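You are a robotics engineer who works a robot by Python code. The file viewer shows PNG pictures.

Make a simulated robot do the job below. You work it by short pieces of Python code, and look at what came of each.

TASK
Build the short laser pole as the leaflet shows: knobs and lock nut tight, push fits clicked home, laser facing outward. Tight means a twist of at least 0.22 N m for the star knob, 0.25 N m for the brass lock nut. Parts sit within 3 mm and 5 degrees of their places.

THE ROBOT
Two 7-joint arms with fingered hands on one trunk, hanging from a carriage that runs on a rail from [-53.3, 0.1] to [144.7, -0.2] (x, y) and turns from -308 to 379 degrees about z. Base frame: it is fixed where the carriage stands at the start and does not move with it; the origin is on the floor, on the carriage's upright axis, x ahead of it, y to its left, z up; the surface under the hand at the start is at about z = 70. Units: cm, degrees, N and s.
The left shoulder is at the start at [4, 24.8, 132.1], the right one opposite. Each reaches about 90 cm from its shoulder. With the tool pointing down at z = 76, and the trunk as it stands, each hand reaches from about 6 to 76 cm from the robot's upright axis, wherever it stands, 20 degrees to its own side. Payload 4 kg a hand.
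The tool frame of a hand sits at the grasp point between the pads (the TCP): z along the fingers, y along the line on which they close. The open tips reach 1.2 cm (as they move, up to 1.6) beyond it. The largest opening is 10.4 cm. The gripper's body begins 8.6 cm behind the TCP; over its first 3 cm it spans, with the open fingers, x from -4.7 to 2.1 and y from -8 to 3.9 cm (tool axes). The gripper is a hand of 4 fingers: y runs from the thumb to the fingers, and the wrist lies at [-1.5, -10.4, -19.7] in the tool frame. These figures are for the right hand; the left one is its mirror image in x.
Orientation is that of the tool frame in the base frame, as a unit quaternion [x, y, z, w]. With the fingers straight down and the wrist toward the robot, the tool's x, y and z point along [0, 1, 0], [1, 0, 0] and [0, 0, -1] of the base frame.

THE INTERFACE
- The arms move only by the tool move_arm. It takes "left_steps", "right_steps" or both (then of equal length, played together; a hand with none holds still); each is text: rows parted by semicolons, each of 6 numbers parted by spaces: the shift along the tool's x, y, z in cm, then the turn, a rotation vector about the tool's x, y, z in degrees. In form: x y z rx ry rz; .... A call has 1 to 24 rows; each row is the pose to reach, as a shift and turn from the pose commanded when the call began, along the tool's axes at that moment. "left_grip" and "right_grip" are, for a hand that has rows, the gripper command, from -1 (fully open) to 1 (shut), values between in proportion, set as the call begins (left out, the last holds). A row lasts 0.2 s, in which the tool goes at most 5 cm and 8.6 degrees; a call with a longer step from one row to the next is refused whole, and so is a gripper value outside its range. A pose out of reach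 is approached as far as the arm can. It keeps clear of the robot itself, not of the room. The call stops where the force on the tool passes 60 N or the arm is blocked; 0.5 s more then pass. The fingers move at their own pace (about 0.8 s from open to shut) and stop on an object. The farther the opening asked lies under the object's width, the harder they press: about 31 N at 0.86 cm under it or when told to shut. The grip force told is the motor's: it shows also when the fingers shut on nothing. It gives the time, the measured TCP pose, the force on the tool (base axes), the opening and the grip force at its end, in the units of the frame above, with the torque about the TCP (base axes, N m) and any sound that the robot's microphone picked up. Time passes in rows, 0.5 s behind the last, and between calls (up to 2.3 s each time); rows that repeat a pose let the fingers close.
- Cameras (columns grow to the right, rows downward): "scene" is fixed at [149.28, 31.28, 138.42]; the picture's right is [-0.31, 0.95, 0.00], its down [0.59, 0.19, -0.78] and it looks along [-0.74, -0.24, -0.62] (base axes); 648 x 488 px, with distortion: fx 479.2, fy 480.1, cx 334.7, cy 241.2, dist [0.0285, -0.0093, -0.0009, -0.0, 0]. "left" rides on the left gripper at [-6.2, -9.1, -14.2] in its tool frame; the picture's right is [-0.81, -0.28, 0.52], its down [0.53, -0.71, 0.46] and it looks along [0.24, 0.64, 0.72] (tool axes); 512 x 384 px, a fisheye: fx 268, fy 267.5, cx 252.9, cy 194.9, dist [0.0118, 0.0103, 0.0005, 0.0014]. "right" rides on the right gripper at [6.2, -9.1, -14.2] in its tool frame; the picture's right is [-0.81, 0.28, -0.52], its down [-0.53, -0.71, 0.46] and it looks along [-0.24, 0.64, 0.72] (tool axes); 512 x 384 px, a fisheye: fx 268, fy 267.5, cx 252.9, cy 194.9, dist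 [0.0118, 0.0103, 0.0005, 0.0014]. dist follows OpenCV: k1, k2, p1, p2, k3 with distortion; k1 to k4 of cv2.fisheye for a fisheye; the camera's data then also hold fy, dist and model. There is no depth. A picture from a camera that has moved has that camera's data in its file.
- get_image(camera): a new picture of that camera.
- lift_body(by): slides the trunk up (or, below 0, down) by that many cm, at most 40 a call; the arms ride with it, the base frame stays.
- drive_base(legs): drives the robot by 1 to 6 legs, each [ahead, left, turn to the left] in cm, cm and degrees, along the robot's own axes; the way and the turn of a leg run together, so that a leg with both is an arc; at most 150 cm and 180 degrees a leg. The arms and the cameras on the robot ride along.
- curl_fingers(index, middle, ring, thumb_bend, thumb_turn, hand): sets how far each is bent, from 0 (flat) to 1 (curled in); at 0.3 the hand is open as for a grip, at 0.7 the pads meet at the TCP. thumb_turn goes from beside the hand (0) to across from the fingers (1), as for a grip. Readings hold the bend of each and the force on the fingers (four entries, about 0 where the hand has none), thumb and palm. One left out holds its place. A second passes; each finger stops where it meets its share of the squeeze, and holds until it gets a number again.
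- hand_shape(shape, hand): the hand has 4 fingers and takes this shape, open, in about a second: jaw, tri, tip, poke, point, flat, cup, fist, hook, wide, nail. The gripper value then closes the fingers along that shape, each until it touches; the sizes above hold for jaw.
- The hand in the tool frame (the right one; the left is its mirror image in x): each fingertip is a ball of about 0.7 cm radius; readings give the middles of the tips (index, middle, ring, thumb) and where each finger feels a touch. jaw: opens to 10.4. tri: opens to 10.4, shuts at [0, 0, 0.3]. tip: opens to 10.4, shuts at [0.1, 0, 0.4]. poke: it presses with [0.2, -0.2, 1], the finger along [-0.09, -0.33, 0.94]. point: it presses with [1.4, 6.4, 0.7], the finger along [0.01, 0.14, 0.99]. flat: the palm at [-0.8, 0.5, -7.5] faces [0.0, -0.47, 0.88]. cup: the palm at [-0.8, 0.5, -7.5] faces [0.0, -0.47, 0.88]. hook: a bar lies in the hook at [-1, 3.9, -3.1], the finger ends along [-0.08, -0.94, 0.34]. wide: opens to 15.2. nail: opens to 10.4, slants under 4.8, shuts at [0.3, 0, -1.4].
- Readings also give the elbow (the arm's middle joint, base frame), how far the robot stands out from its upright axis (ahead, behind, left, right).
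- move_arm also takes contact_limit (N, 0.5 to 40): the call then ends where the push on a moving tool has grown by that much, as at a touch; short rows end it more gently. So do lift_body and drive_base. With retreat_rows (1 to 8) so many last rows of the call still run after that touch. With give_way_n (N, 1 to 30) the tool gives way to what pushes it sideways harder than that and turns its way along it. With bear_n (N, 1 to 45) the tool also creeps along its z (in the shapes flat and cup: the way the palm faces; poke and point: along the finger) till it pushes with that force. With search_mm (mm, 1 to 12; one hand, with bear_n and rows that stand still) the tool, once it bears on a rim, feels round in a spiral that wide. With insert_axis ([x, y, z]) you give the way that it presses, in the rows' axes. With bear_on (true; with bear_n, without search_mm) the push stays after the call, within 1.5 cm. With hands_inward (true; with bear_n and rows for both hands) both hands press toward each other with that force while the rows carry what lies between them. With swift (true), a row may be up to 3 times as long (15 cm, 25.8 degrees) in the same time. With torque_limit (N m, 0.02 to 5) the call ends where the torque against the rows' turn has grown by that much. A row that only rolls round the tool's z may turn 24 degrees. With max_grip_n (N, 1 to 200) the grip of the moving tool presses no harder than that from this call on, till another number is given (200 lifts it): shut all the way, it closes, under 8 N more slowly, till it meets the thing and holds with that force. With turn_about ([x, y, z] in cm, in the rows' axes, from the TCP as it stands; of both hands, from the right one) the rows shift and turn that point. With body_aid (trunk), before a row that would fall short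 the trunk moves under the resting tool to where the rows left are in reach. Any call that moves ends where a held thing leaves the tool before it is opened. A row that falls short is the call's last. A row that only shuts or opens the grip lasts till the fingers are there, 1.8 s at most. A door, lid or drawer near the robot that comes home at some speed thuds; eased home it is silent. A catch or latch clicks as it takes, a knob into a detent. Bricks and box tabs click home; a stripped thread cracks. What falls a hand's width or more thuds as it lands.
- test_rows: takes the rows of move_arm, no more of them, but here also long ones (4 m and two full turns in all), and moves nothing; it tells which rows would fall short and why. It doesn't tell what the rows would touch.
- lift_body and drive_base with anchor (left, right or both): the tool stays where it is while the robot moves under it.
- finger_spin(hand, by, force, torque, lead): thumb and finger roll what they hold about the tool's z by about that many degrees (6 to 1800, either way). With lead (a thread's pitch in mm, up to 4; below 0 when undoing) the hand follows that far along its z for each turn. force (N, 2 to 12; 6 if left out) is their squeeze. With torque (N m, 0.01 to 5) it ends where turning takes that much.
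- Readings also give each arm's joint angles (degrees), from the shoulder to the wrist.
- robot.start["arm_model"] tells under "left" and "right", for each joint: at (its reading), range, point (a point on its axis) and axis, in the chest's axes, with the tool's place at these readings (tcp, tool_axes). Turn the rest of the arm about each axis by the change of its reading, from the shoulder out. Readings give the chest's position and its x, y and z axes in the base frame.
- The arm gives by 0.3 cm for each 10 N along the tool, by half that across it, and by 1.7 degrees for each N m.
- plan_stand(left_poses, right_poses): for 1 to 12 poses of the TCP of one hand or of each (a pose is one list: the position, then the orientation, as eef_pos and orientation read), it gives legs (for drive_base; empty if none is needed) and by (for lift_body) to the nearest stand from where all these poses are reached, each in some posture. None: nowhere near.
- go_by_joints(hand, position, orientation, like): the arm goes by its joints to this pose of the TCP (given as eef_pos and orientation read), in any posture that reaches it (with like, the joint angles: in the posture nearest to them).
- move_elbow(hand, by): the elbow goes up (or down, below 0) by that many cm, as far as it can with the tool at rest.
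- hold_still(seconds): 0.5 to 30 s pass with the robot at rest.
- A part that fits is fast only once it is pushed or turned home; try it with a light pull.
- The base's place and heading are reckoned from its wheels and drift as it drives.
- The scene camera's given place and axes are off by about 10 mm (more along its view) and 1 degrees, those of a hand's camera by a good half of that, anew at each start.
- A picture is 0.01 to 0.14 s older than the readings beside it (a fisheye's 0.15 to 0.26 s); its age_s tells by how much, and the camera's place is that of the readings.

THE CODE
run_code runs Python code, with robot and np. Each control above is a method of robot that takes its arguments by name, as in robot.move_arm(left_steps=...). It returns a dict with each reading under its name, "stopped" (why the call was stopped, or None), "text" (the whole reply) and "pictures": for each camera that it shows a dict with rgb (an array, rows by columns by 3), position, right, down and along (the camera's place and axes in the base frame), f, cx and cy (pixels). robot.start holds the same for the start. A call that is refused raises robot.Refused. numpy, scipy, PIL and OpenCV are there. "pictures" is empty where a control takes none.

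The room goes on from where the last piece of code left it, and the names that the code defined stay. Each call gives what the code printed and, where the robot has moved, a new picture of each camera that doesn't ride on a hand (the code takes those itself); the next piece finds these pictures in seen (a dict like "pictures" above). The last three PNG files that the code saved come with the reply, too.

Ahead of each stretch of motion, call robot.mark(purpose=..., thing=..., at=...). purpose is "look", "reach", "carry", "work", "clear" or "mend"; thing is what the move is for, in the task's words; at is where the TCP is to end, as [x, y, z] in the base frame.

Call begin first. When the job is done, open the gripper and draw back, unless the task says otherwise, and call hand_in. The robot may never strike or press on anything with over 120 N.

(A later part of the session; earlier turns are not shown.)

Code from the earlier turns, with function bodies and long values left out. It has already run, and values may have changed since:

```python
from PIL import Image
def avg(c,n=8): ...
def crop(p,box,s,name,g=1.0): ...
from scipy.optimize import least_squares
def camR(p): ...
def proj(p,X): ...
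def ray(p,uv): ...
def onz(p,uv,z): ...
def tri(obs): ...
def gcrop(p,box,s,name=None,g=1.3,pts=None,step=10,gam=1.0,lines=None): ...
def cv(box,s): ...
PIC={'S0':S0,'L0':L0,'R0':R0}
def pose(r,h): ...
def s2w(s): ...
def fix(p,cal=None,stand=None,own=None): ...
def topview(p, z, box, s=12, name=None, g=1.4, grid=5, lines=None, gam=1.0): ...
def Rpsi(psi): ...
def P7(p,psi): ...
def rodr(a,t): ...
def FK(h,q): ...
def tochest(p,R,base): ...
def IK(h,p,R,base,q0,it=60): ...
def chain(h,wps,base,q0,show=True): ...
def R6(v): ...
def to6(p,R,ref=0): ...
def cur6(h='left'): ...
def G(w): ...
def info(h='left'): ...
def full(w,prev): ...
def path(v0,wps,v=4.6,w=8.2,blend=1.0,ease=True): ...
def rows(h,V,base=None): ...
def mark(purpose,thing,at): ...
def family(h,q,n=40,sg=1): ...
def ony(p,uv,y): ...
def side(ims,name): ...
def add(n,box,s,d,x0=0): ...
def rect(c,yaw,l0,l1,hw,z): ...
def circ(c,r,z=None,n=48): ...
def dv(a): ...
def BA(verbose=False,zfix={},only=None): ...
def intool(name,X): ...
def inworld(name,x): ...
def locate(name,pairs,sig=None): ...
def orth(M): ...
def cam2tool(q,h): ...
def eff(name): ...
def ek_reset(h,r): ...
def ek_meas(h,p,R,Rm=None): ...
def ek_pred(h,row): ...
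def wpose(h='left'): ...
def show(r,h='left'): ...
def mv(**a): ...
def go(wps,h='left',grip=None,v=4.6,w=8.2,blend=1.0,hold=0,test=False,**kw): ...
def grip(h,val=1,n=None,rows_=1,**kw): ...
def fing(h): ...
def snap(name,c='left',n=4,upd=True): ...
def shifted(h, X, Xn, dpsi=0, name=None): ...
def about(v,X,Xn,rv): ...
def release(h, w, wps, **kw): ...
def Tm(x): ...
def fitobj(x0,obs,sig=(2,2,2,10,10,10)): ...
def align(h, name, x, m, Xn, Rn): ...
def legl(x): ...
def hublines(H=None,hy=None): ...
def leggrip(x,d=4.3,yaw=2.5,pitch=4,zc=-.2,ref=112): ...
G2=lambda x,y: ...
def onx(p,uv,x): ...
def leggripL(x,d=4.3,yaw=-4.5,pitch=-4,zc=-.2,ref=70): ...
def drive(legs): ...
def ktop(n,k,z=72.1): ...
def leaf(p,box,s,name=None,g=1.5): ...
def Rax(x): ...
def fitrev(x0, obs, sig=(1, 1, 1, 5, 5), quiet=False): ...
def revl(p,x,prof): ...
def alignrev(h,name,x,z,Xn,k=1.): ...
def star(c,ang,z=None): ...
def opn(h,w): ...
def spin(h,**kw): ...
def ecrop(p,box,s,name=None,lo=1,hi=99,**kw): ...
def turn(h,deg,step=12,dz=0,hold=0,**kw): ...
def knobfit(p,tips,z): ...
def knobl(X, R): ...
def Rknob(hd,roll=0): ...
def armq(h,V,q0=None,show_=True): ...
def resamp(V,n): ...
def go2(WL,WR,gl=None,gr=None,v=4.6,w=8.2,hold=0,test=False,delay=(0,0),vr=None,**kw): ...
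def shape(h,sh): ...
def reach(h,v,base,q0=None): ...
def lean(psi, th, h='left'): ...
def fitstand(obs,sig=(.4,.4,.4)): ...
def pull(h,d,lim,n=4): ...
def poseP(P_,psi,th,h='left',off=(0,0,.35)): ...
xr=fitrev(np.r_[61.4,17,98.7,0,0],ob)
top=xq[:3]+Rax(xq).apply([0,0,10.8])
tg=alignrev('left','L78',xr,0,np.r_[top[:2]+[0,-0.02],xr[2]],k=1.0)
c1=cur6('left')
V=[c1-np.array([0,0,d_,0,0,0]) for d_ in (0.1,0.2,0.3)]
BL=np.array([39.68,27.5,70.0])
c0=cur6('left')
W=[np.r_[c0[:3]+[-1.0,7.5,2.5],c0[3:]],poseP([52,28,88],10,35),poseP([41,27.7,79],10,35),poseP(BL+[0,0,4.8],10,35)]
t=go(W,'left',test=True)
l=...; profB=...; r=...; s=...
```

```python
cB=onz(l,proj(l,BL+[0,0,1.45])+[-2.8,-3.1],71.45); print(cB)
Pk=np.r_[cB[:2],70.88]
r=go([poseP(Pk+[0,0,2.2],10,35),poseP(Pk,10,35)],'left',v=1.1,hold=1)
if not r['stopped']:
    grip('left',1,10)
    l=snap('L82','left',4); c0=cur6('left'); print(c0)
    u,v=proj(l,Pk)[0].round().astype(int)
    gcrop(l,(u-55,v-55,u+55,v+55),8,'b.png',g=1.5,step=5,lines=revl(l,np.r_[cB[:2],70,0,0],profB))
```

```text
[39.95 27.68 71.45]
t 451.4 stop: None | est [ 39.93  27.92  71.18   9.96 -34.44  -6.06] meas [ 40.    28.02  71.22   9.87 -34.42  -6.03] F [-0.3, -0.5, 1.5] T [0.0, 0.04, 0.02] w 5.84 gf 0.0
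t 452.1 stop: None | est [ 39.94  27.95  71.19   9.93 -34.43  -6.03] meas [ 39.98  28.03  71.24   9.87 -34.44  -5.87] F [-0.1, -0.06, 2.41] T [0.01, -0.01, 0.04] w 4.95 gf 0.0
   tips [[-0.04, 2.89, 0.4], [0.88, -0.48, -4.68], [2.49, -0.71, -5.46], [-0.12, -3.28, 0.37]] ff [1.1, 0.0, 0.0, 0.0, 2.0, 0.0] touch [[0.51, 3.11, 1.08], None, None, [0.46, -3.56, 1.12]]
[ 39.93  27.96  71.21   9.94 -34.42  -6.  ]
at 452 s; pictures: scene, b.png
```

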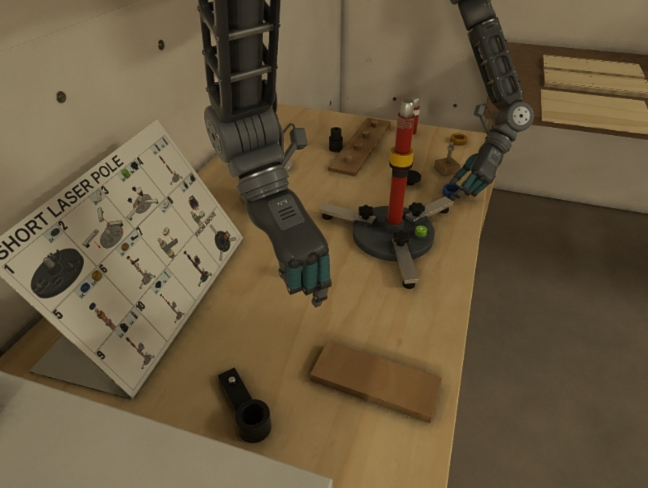

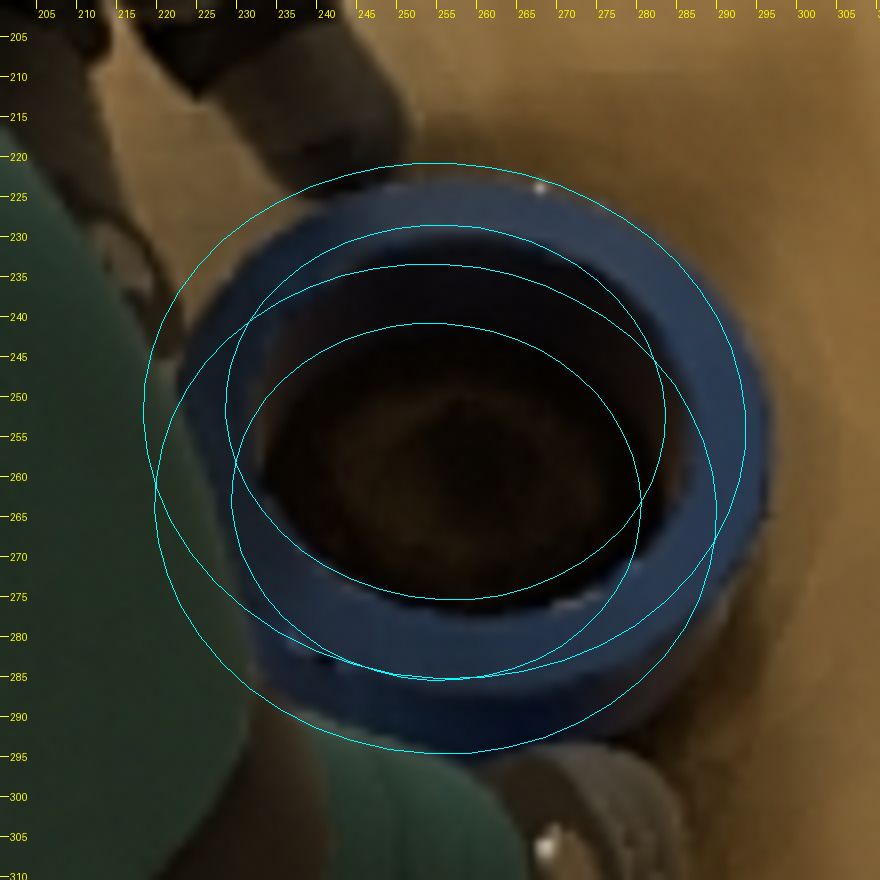

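```python
cB2=onz(l,proj(l,np.r_[cB[:2],71.45])+[3.6,1.8],71.45); print(cB2)
p_,R_=eff('L82'); Pnow=p_+R_.apply([0,0,.35]); d=cB2[:2]-Pnow[:2]; print(Pnow,d)
c0=cur6('left'); tg=c0+np.r_[d,0.2,0,0,0]
mark('mend','blue ring',tg)
r=mv(left_steps=rows('left',[tg+[0,0,.05,0,0,0],tg]),left_grip=G(5.4)); show(r,'left'); fing('left')
grip('left',1,10)
l=snap('L83','left',4); c0=cur6('left'); print(c0)
u,v=proj(l,Pk)[0].round().astype(int)
gcrop(l,(u-55,v-55,u+55,v+55),8,'b.png',g=1.5,step=5,lines=revl(l,np.r_[cB2[:2],70,0,0],profB))
```

```text
[39.8  27.48 71.45]
[39.96 27.76 70.92] [-0.16 -0.29]
t 452.9 stop: None | est [ 39.75  27.67  71.4    9.93 -34.43  -5.95] meas [ 39.7   27.66  71.35   9.87 -34.46  -5.54] F [0.5, -0.7, 0.7] T [0.01, 0.01, 0.01] w 5.5 gf 0.0
   tips [[0.01, 3.38, 0.33], [0.88, -0.48, -4.68], [2.49, -0.71, -5.46], [0.02, -3.56, 0.26]] ff [0.0, 0.0, 0.0, 0.1, 0.1, 0.1] touch None
t 454.4 stop: None | est [ 39.75  27.67  71.39   9.92 -34.44  -5.9 ] meas [ 39.71  27.68  71.35   9.87 -34.46  -5.54] F [0.12, -0.24, 0.05] T [0.0, 0.0, 0.03] w 3.96 gf 10.2
   tips [[0.0, 2.58, 0.43], [0.92, -0.41, -5.31], [2.42, -0.72, -6.08], [-0.04, -2.76, 0.27]] ff [8.7, 0.0, 0.1, 0.1, 8.7, 0.1] touch [[-0.12, 2.13, 0.36], None, None, [0.0, -2.28, 0.23]]
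[ 39.73  27.71  71.39   9.91 -34.43  -5.88]
at 454 s; pictures: scene, b.png
```

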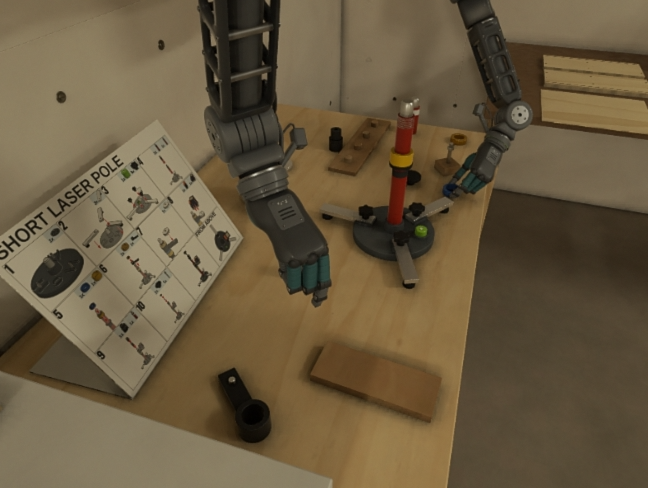

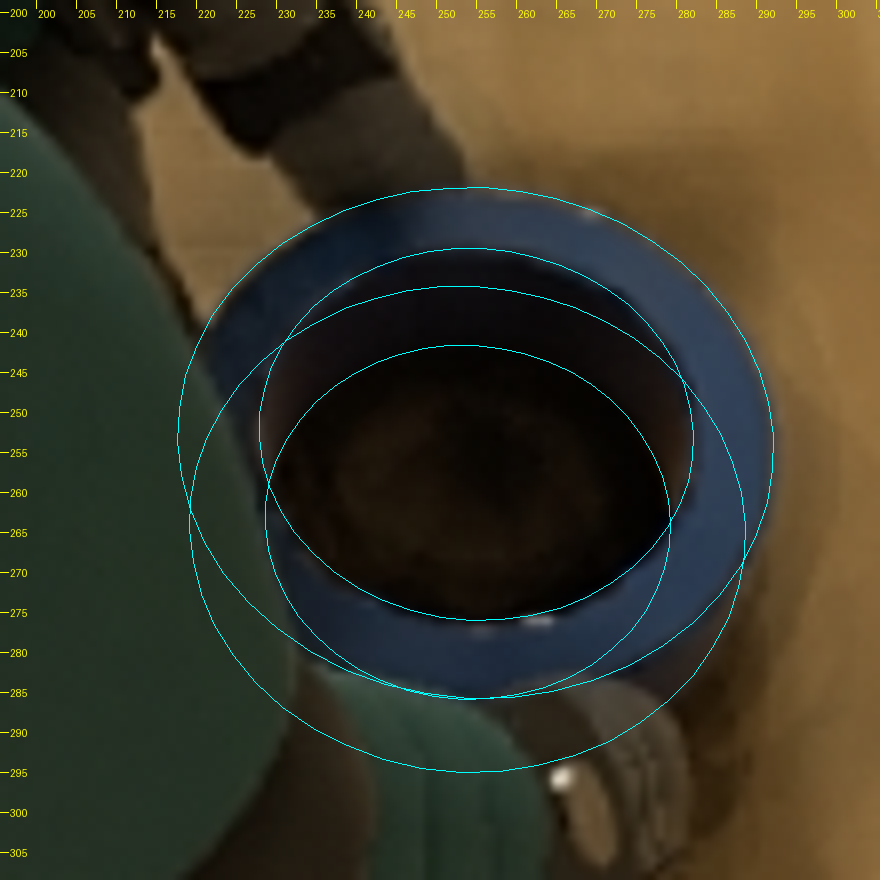

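```python
p_,R_=eff('L83'); off=p_-np.r_[cB2[:2],70.0]; print(off)
PO=np.array([61.46,17.02])
def at(xy,zb): return np.r_[np.r_[xy,zb]+off,10,-34.47,-6.08]
mark('carry','blue ring',[61.4,17.2,92.5])
W=[at(cB2[:2],76),at([50,23,98],0)[:0] if False else at([49,23.5],98),at([58.5,18.3],104),at(PO,102.7)]
t=go(W,'left',test=True)
if 'every row' in t:
    r=go(W,'left',hold=1)
    V=[at(PO,z) for z in (102.25,101.8,101.3,100.8,100.3,99.85,99.5,99.35,99.35)]
    r=mv(left_steps=rows('left',V),contact_limit=3); show(r,'left'); fing('left')
    l=snap('L84','left',6); s=snap('S84','scene',8); c1=cur6('left'); print(c1)
    x0=np.r_[eff('L84')[0]-off,0,0]; xp=np.r_[PO,88.0,0,0]
    gcrop(l,(212,205,302,295),11,'b.png',g=1.8,gam=0.7,step=5)
    gcrop(s,(385,88,430,133),20,'a.png',g=1.5,gam=0.8,step=5)
    gcrop(l,(212,205,302,295),11,'c.png',g=1.8,gam=0.7,step=5,lines=revl(l,x0,profB[1:])+revl(l,xp,[(.93,13.6),(1.58,10.8)]))
```

```text
[-0.08  0.23  1.39]
11 rows: every row is in reach
t 457.1 stop: None | est [ 61.37  17.2  104.06   9.95 -34.43  -6.05] meas [ 61.34  17.14 103.99   9.78 -34.4   -6.  ] F [0.1, -0.4, 0.2] T [0.01, 0.0, 0.0] w 4.01 gf 10.4
t 459.1 stop: None | est [ 61.39  17.2  100.73   9.95 -34.44  -6.07] meas [ 61.41  17.08 100.68   9.7  -34.42  -6.14] F [-0.4, 0.1, -0.4] T [0.04, -0.03, 0.04] w 4.01 gf 9.8
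   tips [[-0.15, 2.59, 0.42], [0.89, -0.35, -5.95], [2.41, -0.48, -6.56], [-0.04, -2.76, 0.27]] ff [8.8, 0.1, 0.0, 0.0, 8.7, 0.1] touch [[-0.09, 2.2, 0.37], None, None, [0.01, -2.3, 0.32]]
[ 61.39  17.2  100.72   9.94 -34.44  -6.07]
at 459 s; pictures: scene, b.png, a.png, c.png
```

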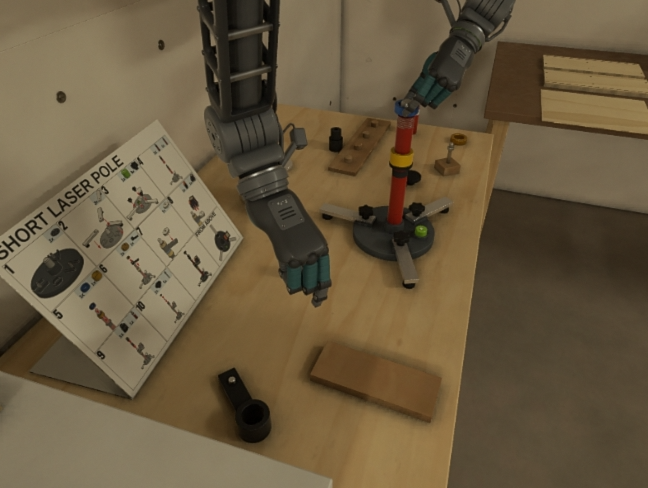

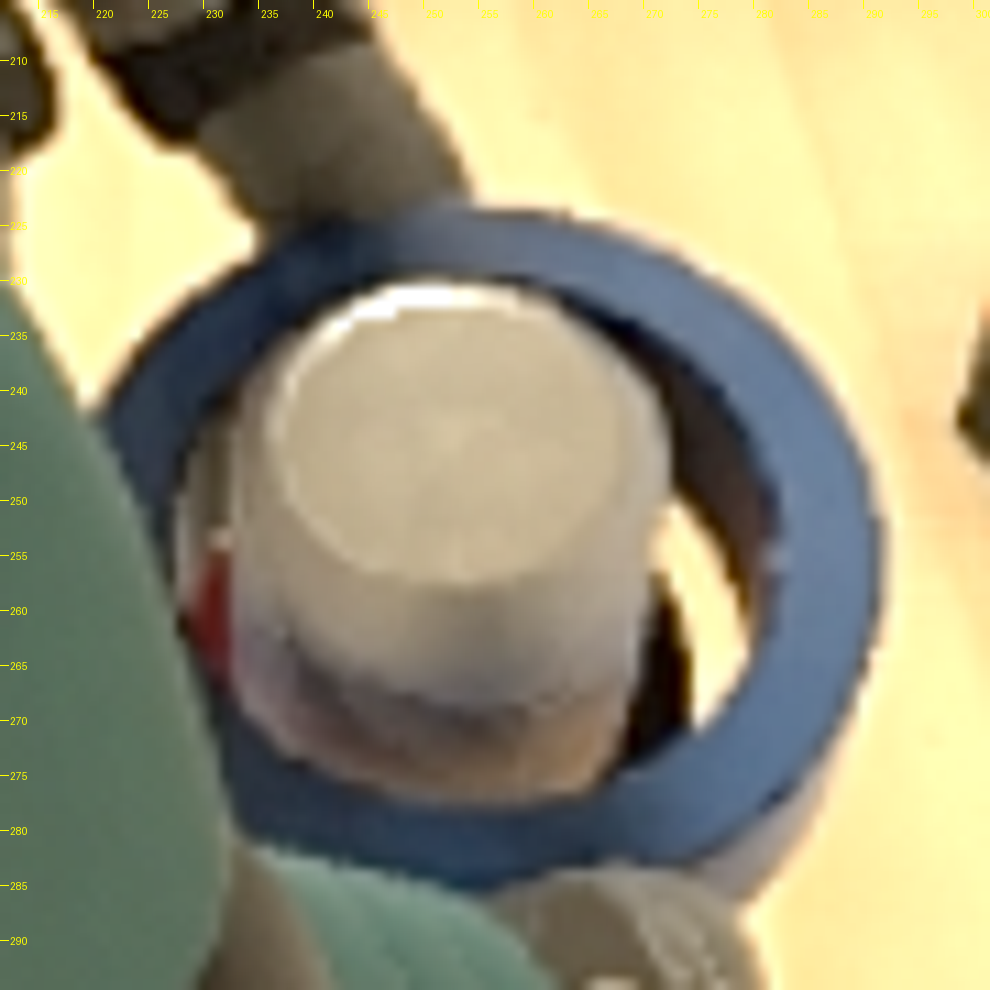

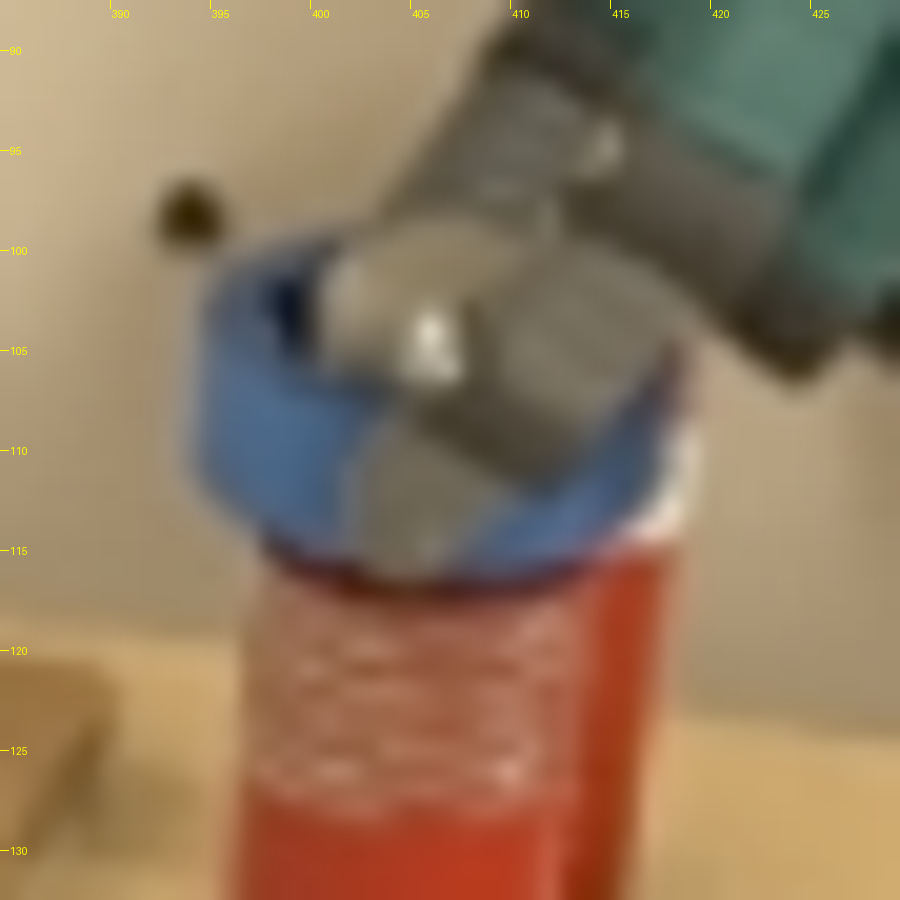

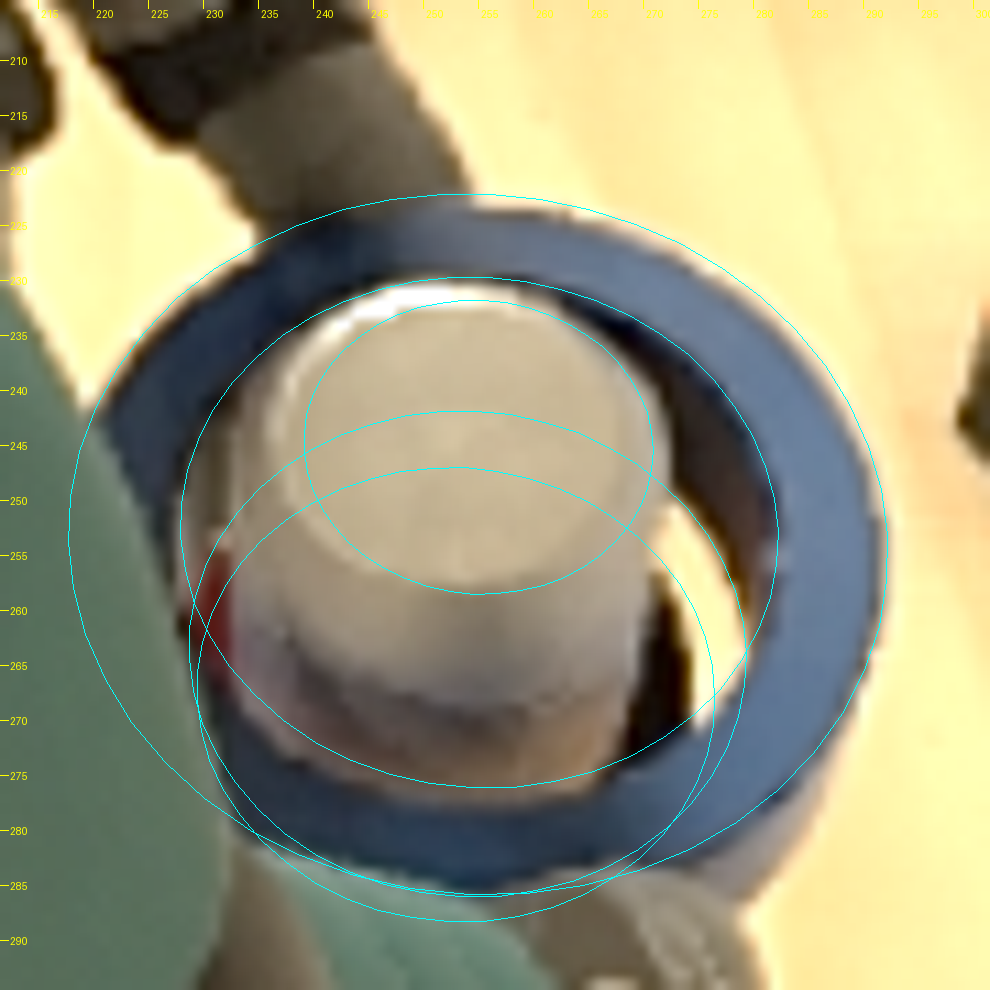

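```python
ob=[(l,('c',1.66,1.45),uv) for uv in[(227.4,252),(282.2,253),(256,277.3),(270,236),(234,237),(276,269.5),(238,271.5)]]+[(l,('c',2.26,1.45),uv) for uv in[(255,223.2),(291.7,255),(221,240),(234,227.5),(280,231),(280,279)]]+[(l,('c',1.66,0),uv) for uv in[(272.7,249.5),(278.5,259),(279.6,263.5)]]
xr=fitrev(x0,ob,sig=(1,1,.1,2,2))
ob=[(l,('c',.93,13.5),uv) for uv in[(252,231),(236.3,244),(268,245),(252.5,257.5)]]+[(l,('s',1.22),uv) for uv in[(232.3,245),(232.3,260),(272.3,246),(268.6,267)]]+[(l,('c',1.58,10.8),uv) for uv in[(271.3,256.5),(274,263),(274.4,269),(231.5,254)]]
xq=fitrev(xp,ob,sig=(1,1,.1,.2,.2))
top=xq[:3]+Rax(xq).apply([0,0,10.8]); print(top, top-xr[:3])
tg=alignrev('left','L84',xr,0,np.r_[top[:2],xr[2]],k=0.7); print(tg-cur6('left'))
dn=xr[2]-90.95
V=[tg]+[tg-np.array([0,0,d_,0,0,0]) for d_ in np.r_[0.2,0.42,0.65,0.95,np.linspace(1.35,dn,16)]]; print(len(V),dn)
r=mv(left_steps=rows('left',V),contact_limit=5); show(r,'left'); fing('left')
s=snap('S85','scene',6)
gcrop(s,(370,75,470,185),9,'a.png',g=1.4,step=10)
```

```text
fit [61.38 16.99 99.4  -0.28 -0.5 ] sd [0.06 0.02 0.07 0.74 0.92] res px [-0.1 -0.1 -0.   1.3 -0.7 -0.3  0.4  0.5  0.2 -0.2 -0.2 -0.6 -0.2 -0.3 -0.1 -0.3]
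fit [61.59 17.15 88.01 -0.05  0.01] sd [0.07 0.04 0.08 0.19 0.2 ] res px [-0.  -0.3  0.1 -0.  -0.4  0.  -0.4 -0.2  0.  -0.1 -0.4  0.1]
[61.59 17.16 98.81] [ 0.21  0.17 -0.59]
[0.22 0.16 0.   0.1  0.2  0.31]
21 8.452483815972258
t 460.9 stop: stopped in row 7 (left hand): the force on the tool changed by as much as was asked; the commanded pose now lies on the row's line, as far along as the tool got | est [ 61.76  17.23  99.99   9.95 -34.2   -5.62] meas [ 61.76  17.23  99.99   9.95 -34.2   -5.62] F [0.0, 0.1, -1.0] T [-0.02, -0.01, -0.01] w 3.95 gf 9.9
    {'stopped in row 7 (left hand)': "the force on the tool changed by as much as was asked; the commanded pose now lies on the row's line, as far along as the tool got"}
   tips [[-0.15, 2.59, 0.42], [0.89, -0.35, -5.95], [2.41, -0.48, -6.56], [-0.04, -2.76, 0.27]] ff [8.5, 0.1, 0.0, 0.0, 8.7, 0.0] touch [[-0.17, 2.18, 0.38], None, None, [-0.02, -2.29, 0.32]]
at 461 s; pictures: scene, a.png
```

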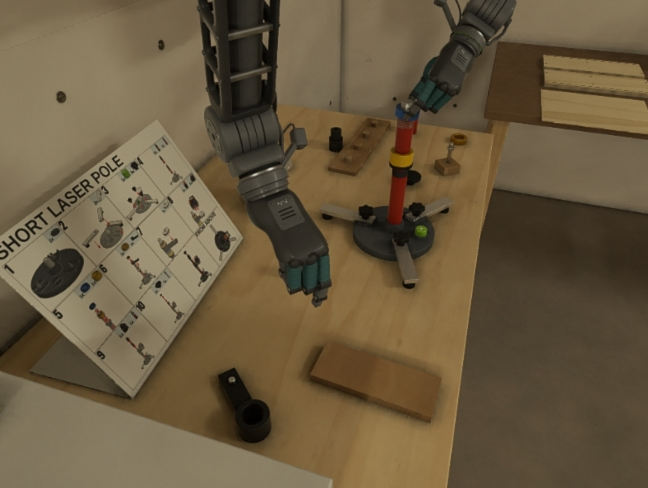

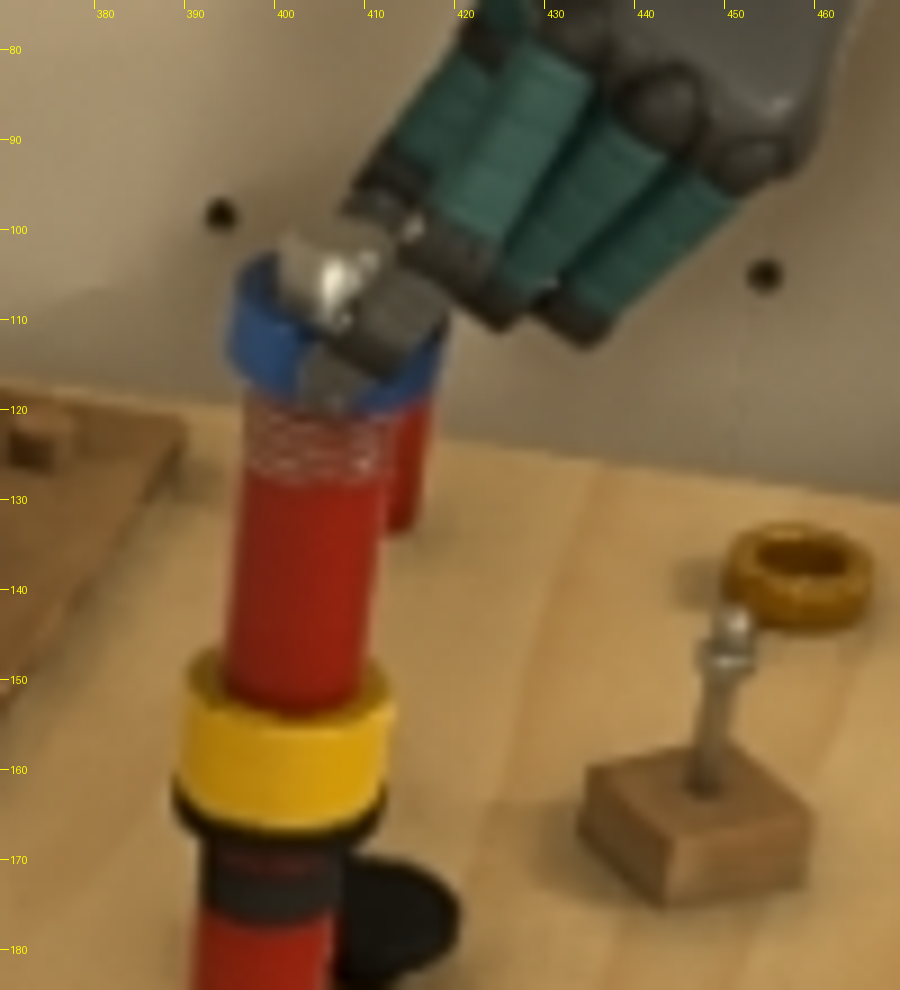

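```python
l=snap('L85','left',6,upd=False)
gcrop(l,(212,205,302,295),11,'b.png',g=1.8,gam=0.7,step=5)
```

```text
at 461 s; pictures: b.png
```

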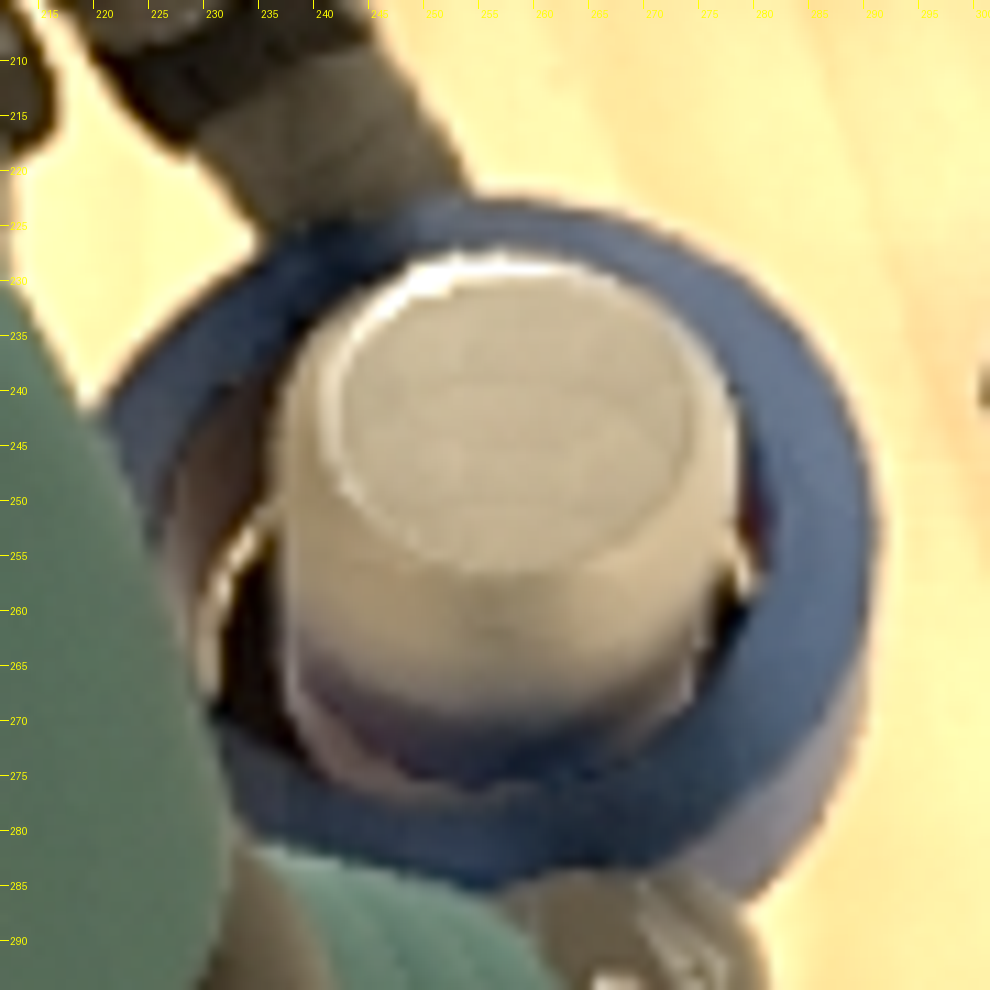

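```python
x0=np.r_[eff('L85')[0]-off,0,0]
ob=[(l,('c',1.66,1.45),uv) for uv in[(226.3,252),(281.3,252),(252,277.2),(233,238),(276,266.5),(238,272.5)]]+[(l,('c',2.26,1.45),uv) for uv in[(257,222.3),(291.3,252),(221,240),(234,227.8),(280,229.5),(280,277.5)]]+[(l,('c',1.66,0),uv) for uv in[(235.5,250.7),(231,257),(229.3,264),(278.5,253),(280.3,257.5)]]+[(l,('c',2.26,0),uv) for uv in[(287,277),(281,285)]]
xr=fitrev(x0,ob,sig=(1,1,.1,5,5))
ob=[(l,('c',.93,13.5),uv) for uv in[(257.5,228.7),(241.3,242),(274.5,243),(257.5,256.5)]]+[(l,('s',1.22),uv) for uv in[(236,246),(237.3,264),(278.7,246),(275,264)]]+[(l,('c',1.58,10.8),uv) for uv in[(236,253.3),(232.5,258.5),(231.3,265),(277,255),(279,259.5)]]
xq=fitrev(xp,ob,sig=(1,1,.1,.2,.2))
top=xq[:3]+Rax(xq).apply([0,0,10.8]); print(top, top-xr[:3])
```

```text
fit [61.63 17.17 98.76 -5.79 -0.1 ] sd [0.05 0.02 0.07 0.7  0.91] res px [-0.3  0.2 -0.2 -0.4  0.2  0.4  0.4  0.1 -0.1  0.2 -0.5 -0.5  0.3 -0.2 -0.5 -0.4 -0.2 -0.1 -0.1]
fit [61.51 17.13 87.97 -0.06  0.04] sd [0.07 0.04 0.08 0.19 0.2 ] res px [-0.1 -0.1 -0.   0.1  0.2 -0.3 -0.4 -0.2  0.6  0.1 -0.  -0.1  0.1]
[61.52 17.14 98.77] [-0.12 -0.03  0.01]
at 461 s; pictures: none, as the robot has not moved
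```

```python
tg=alignrev('left','L85',xr,0,np.r_[top[:2]+[0.06,-0.02],xr[2]],k=0.6); print(tg-cur6('left'))
dn=xr[2]-90.95
V=[tg+[0,0,.15,0,0,0]]+[tg-np.array([0,0,d_,0,0,0]) for d_ in np.r_[-.05,0.15,0.4,np.linspace(0.8,dn,16)]]; print(len(V),dn)
r=mv(left_steps=rows('left',V),contact_limit=6); show(r,'left'); fing('left')
s=snap('S86','scene',6); l=snap('L86','left',4,upd=False)
gcrop(s,(370,75,470,185),9,'a.png',g=1.4,step=10); gcrop(l,(200,190,320,310),7,'b.png',g=1.8,gam=0.7,step=5)
```

```text
[-0.06 -0.12  0.01 -0.16  3.47  0.12]
20 7.8131275002997285
t 465.8 stop: stopped in row 20 (left hand): the force on the tool changed by as much as was asked; the commanded pose now lies on the row's line, as far along as the tool got | est [ 61.68  17.12  92.53   9.69 -30.81  -5.58] meas [ 61.68  17.12  92.53   9.69 -30.81  -5.58] F [-0.9, -1.0, 3.0] T [-0.01, -0.07, -0.04] w 3.94 gf 9.8
    {'stopped in row 20 (left hand)': "the force on the tool changed by as much as was asked; the commanded pose now lies on the row's line, as far along as the tool got"}
   tips [[0.02, 2.5, 0.38], [0.89, -0.35, -5.95], [2.41, -0.48, -6.56], [0.01, -2.88, 0.3]] ff [8.2, 0.0, 0.0, 0.0, 9.5, 0.0] touch [[0.07, 2.09, 0.41], None, None, [-0.08, -2.25, 0.3]]
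at 466 s; pictures: scene, a.png, b.png
```

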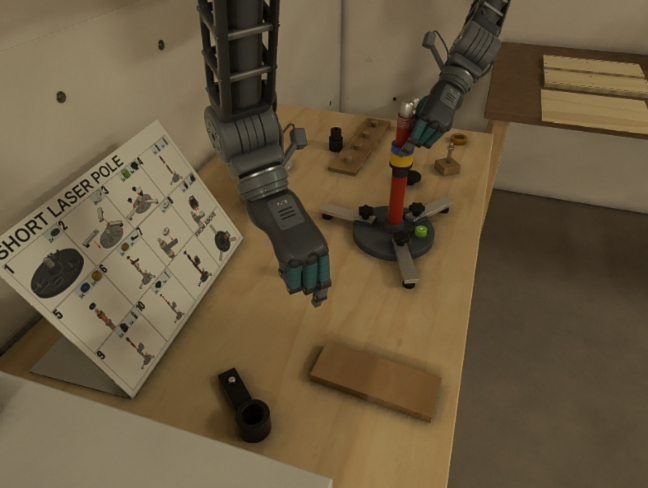

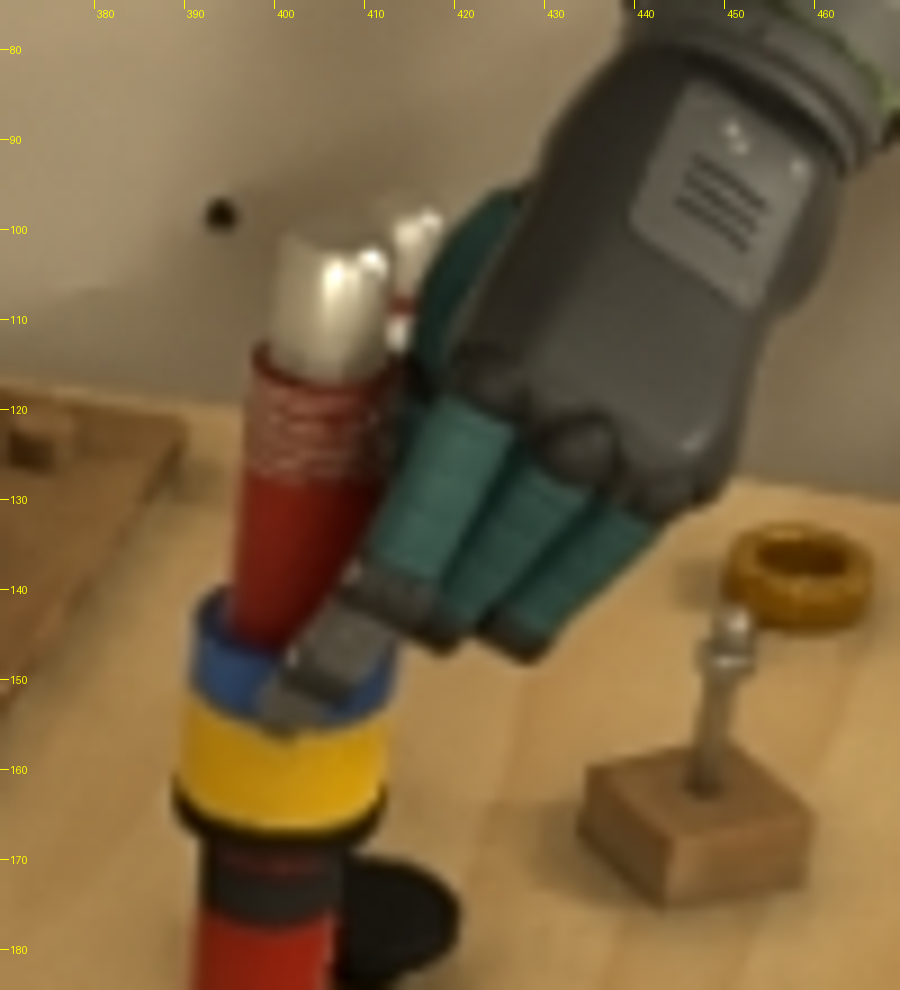

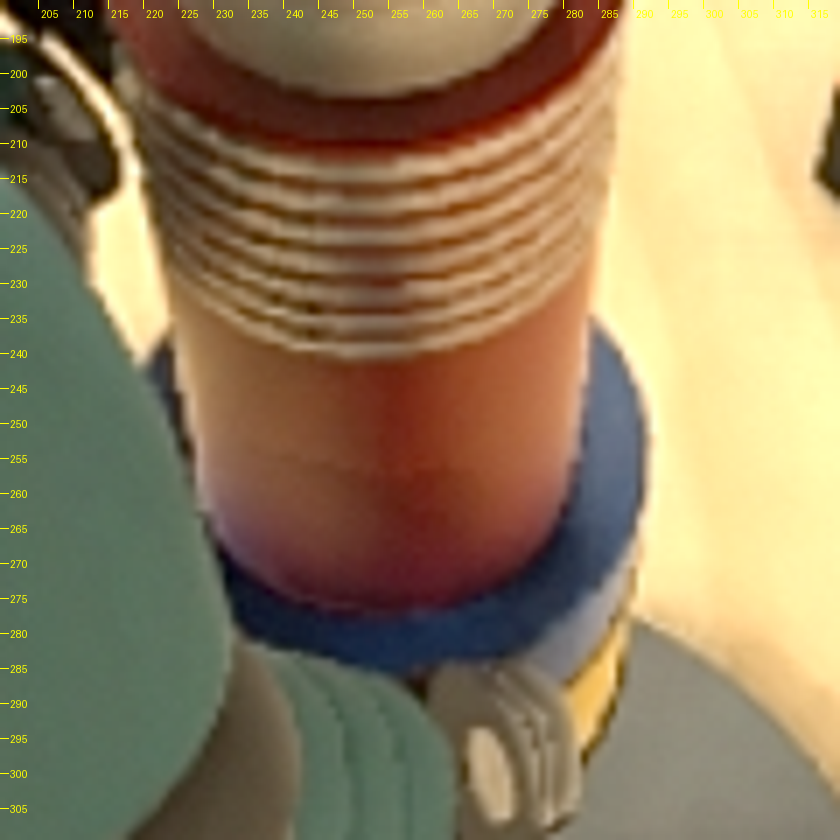

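```python
s=fix(PIC['S86'])
gcrop(s,(205,360,285,450),11,'a.png',g=2.2,gam=0.7,step=5)
best=[]
for k in PIC:
    p=fix(PIC[k])
    if p['cam']=='scene': continue
    X=np.array([111.5,4,71.5]); d=X-p['position']
    if d@p['along']>0.4*np.linalg.norm(d):
        u,v=proj(p,X)[0]
        if 20<u<490 and 20<v<365: best.append((round(np.linalg.norm(d),1),k,int(u),int(v)))
print(sorted(best)[:12])
ims=[]
for dist,k,u,v in sorted(best)[:6]:
    hw=int(268*9/dist); ims.append(gcrop(fix(PIC[k]),(u-hw,v-hw,u+hw,v+hw),240/hw,None,g=2,gam=0.7,step=20))
W_=Image.new('RGB',(1440,960))
for i,im in enumerate(ims): W_.paste(im,((i%3)*480,(i//3)*480))
W_.save('b.png')
```

```text
[(np.float64(21.5), 'L26', 413, 45), (np.float64(24.4), 'L25', 424, 99), (np.float64(31.3), 'R9', 132, 89), (np.float64(36.2), 'L31', 167, 119), (np.float64(38.2), 'R66', 237, 334), (np.float64(38.3), 'R4', 199, 21), (np.float64(40.9), 'L30', 216, 161), (np.float64(42.0), 'R3', 170, 62), (np.float64(44.7), 'L60', 401, 168), (np.float64(44.7), 'L61', 401, 168), (np.float64(49.8), 'L41', 146, 100), (np.float64(49.8), 'L52', 106, 153)]
at 466 s; pictures: a.png, b.png
```

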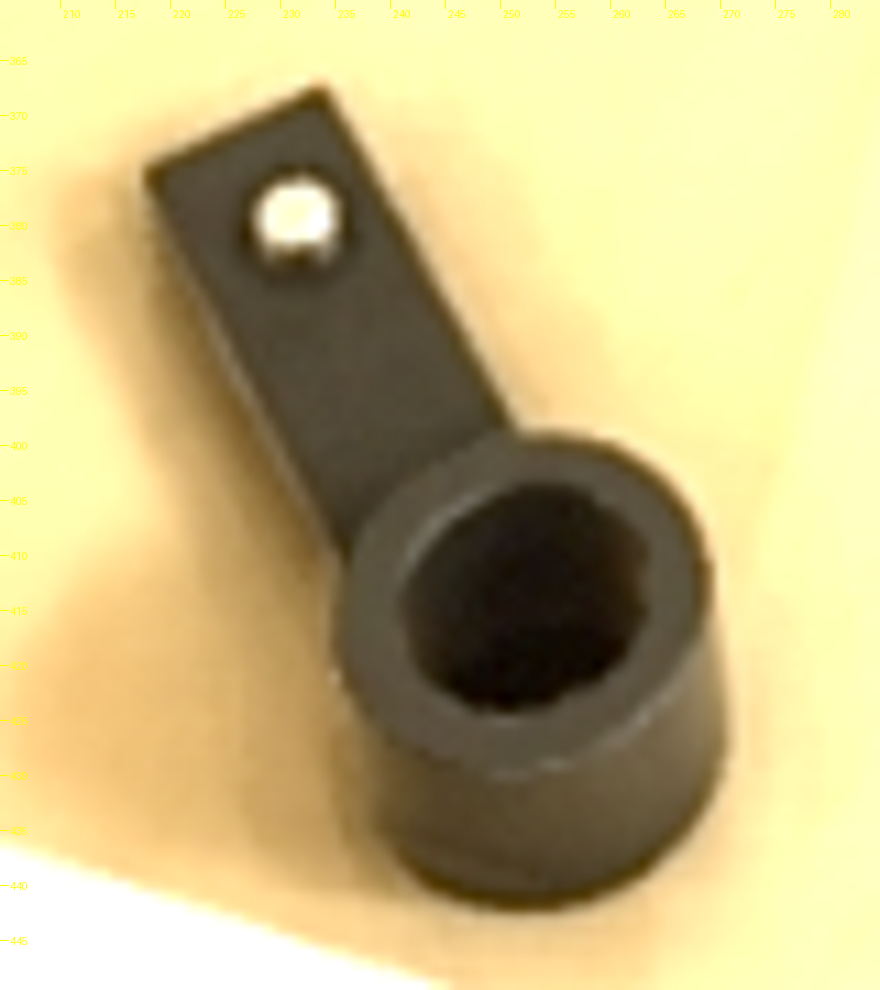

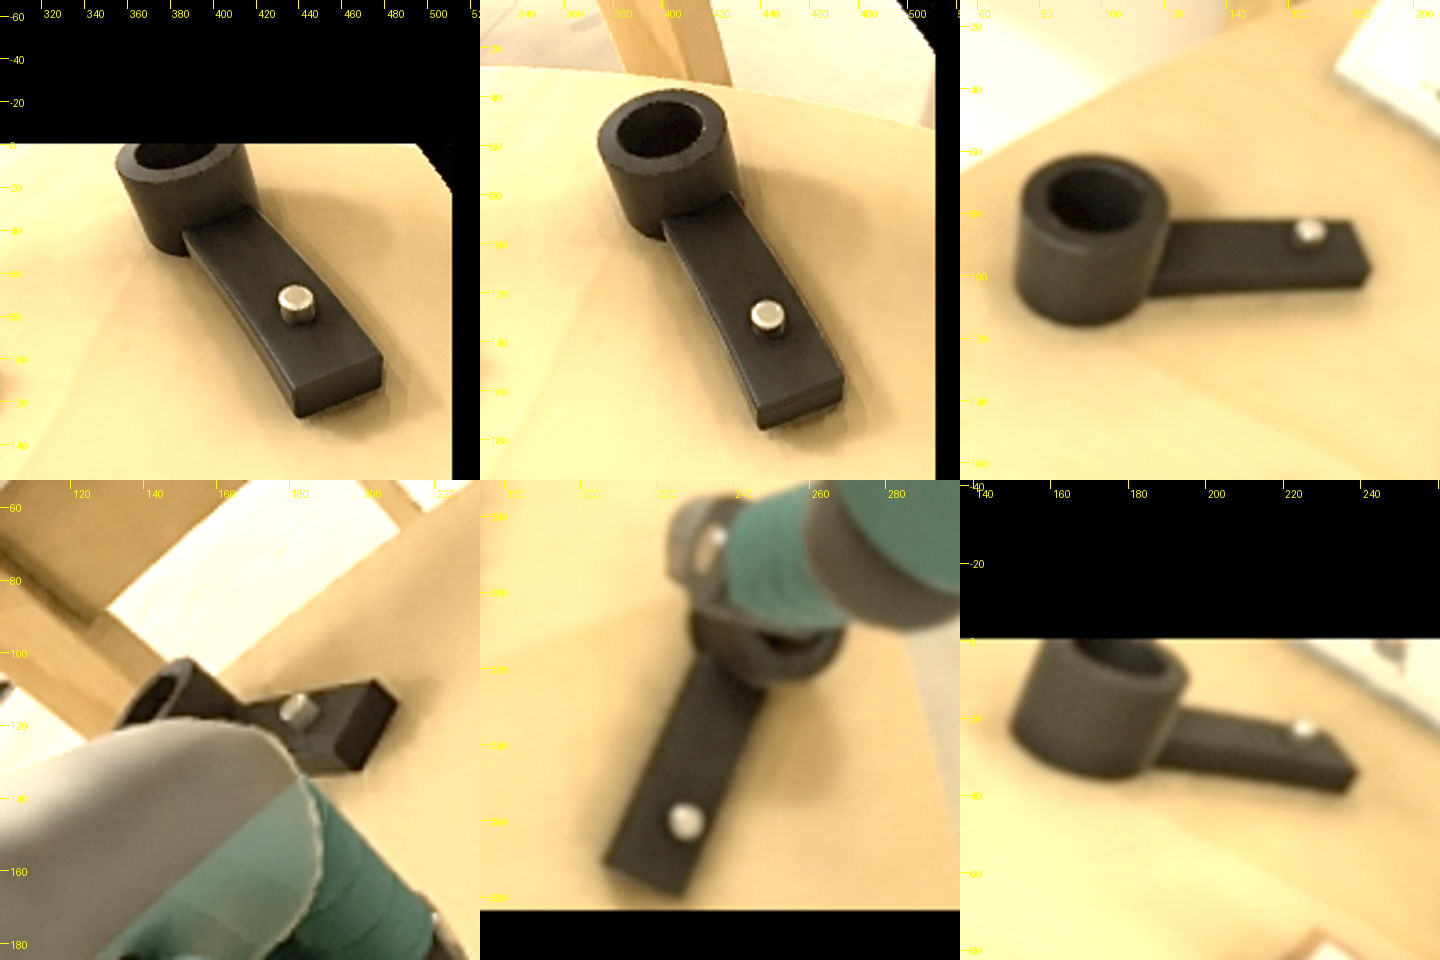

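```python
p25=fix(PIC['L25']); cvt=lambda x,y:(326+(x-480)/2.449-.5,1+y/2.449-.5)
def circres(p,C,uv):
    U=proj(p,C); uv=np.array(uv,float); i=np.argmin(np.linalg.norm(U[:-1]-uv,axis=1)); n=len(U)-1; t=U[(i+1)%n]-U[(i-1)%n]; t/=np.linalg.norm(t); return (uv-U[i])@[t[1],-t[0]]
def brres(x):
    cx,cy,hd,Ro,Ri,hh,L_,w_,t_,d_,zp,dx,dy=x; u=dv(hd)[:2]; n=np.array([-u[1],u[0]]); out=[dx/.2,dy/.2]
    for p,o,D in((s,np.zeros(2),dict(to=[(234.8,417),(269.3,413),(253,398.6),(250,429.6)],ti=[(241.2,416),(263.5,411.5),(253.5,403.3),(251,424.3)],bo=[(252.5,442.2),(270.7,427)],cl=(217.5,375.3),cr=(234,367.2),pin=(231.5,379))),
                 (p25,np.array([dx,dy]),dict(to=[cvt(598,135),cvt(727,127),cvt(670,88),cvt(655,173)],ti=[cvt(616,135),cvt(703,122),cvt(665,100),cvt(655,157)],bo=[cvt(655,238)],cl=cvt(842,376),cr=cvt(758,408),br=cvt(762,430),pin=cvt(767,314)))):
        c=np.array([cx,cy])+o
        out+=[circres(p,circ([*c,70+hh],Ro,n=180),uv) for uv in D['to']]+[circres(p,circ([*c,70+hh],Ri,n=180),uv) for uv in D['ti']]+[circres(p,circ([*c,70],Ro,n=180),uv) for uv in D['bo']]
        out+=list(proj(p,np.r_[c+u*L_+n*w_/2,70+t_])[0]-D['cl'])+list(proj(p,np.r_[c+u*L_-n*w_/2,70+t_])[0]-D['cr'])+list(proj(p,np.r_[c+u*d_,zp])[0]-D['pin'])
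        if 'br' in D: out+=list(proj(p,np.r_[c+u*L_-n*w_/2,70])[0]-D['br'])
    return np.array(out)
o=least_squares(brres,[114,7.5,232,2.5,1.66,3.8,10,2.8,1.2,8,72.2,0,0],diff_step=1e-4); print(o.x.round(2),o.fun.round(1))
```

```text
[114.27   7.34 230.01   2.47   1.66   3.61  10.7    2.81   1.32   8.23  72.07   0.05   0.09] [ 0.3  0.4 -0.2 -0.2 -0.1 -0.1  0.5  0.  -0.2 -0.1  0.5  0.2  0.5 -0.4  0.1 -0.  -0.1  0.2  0.2 -0.7  0.  -0.2 -0.5  0.3 -0.2  0.1  0.7  0.3  0.1  0.4  0.
  0.3 -0.1 -0.6 -0.3]
at 466 s; pictures: none, as the robot has not moved
```

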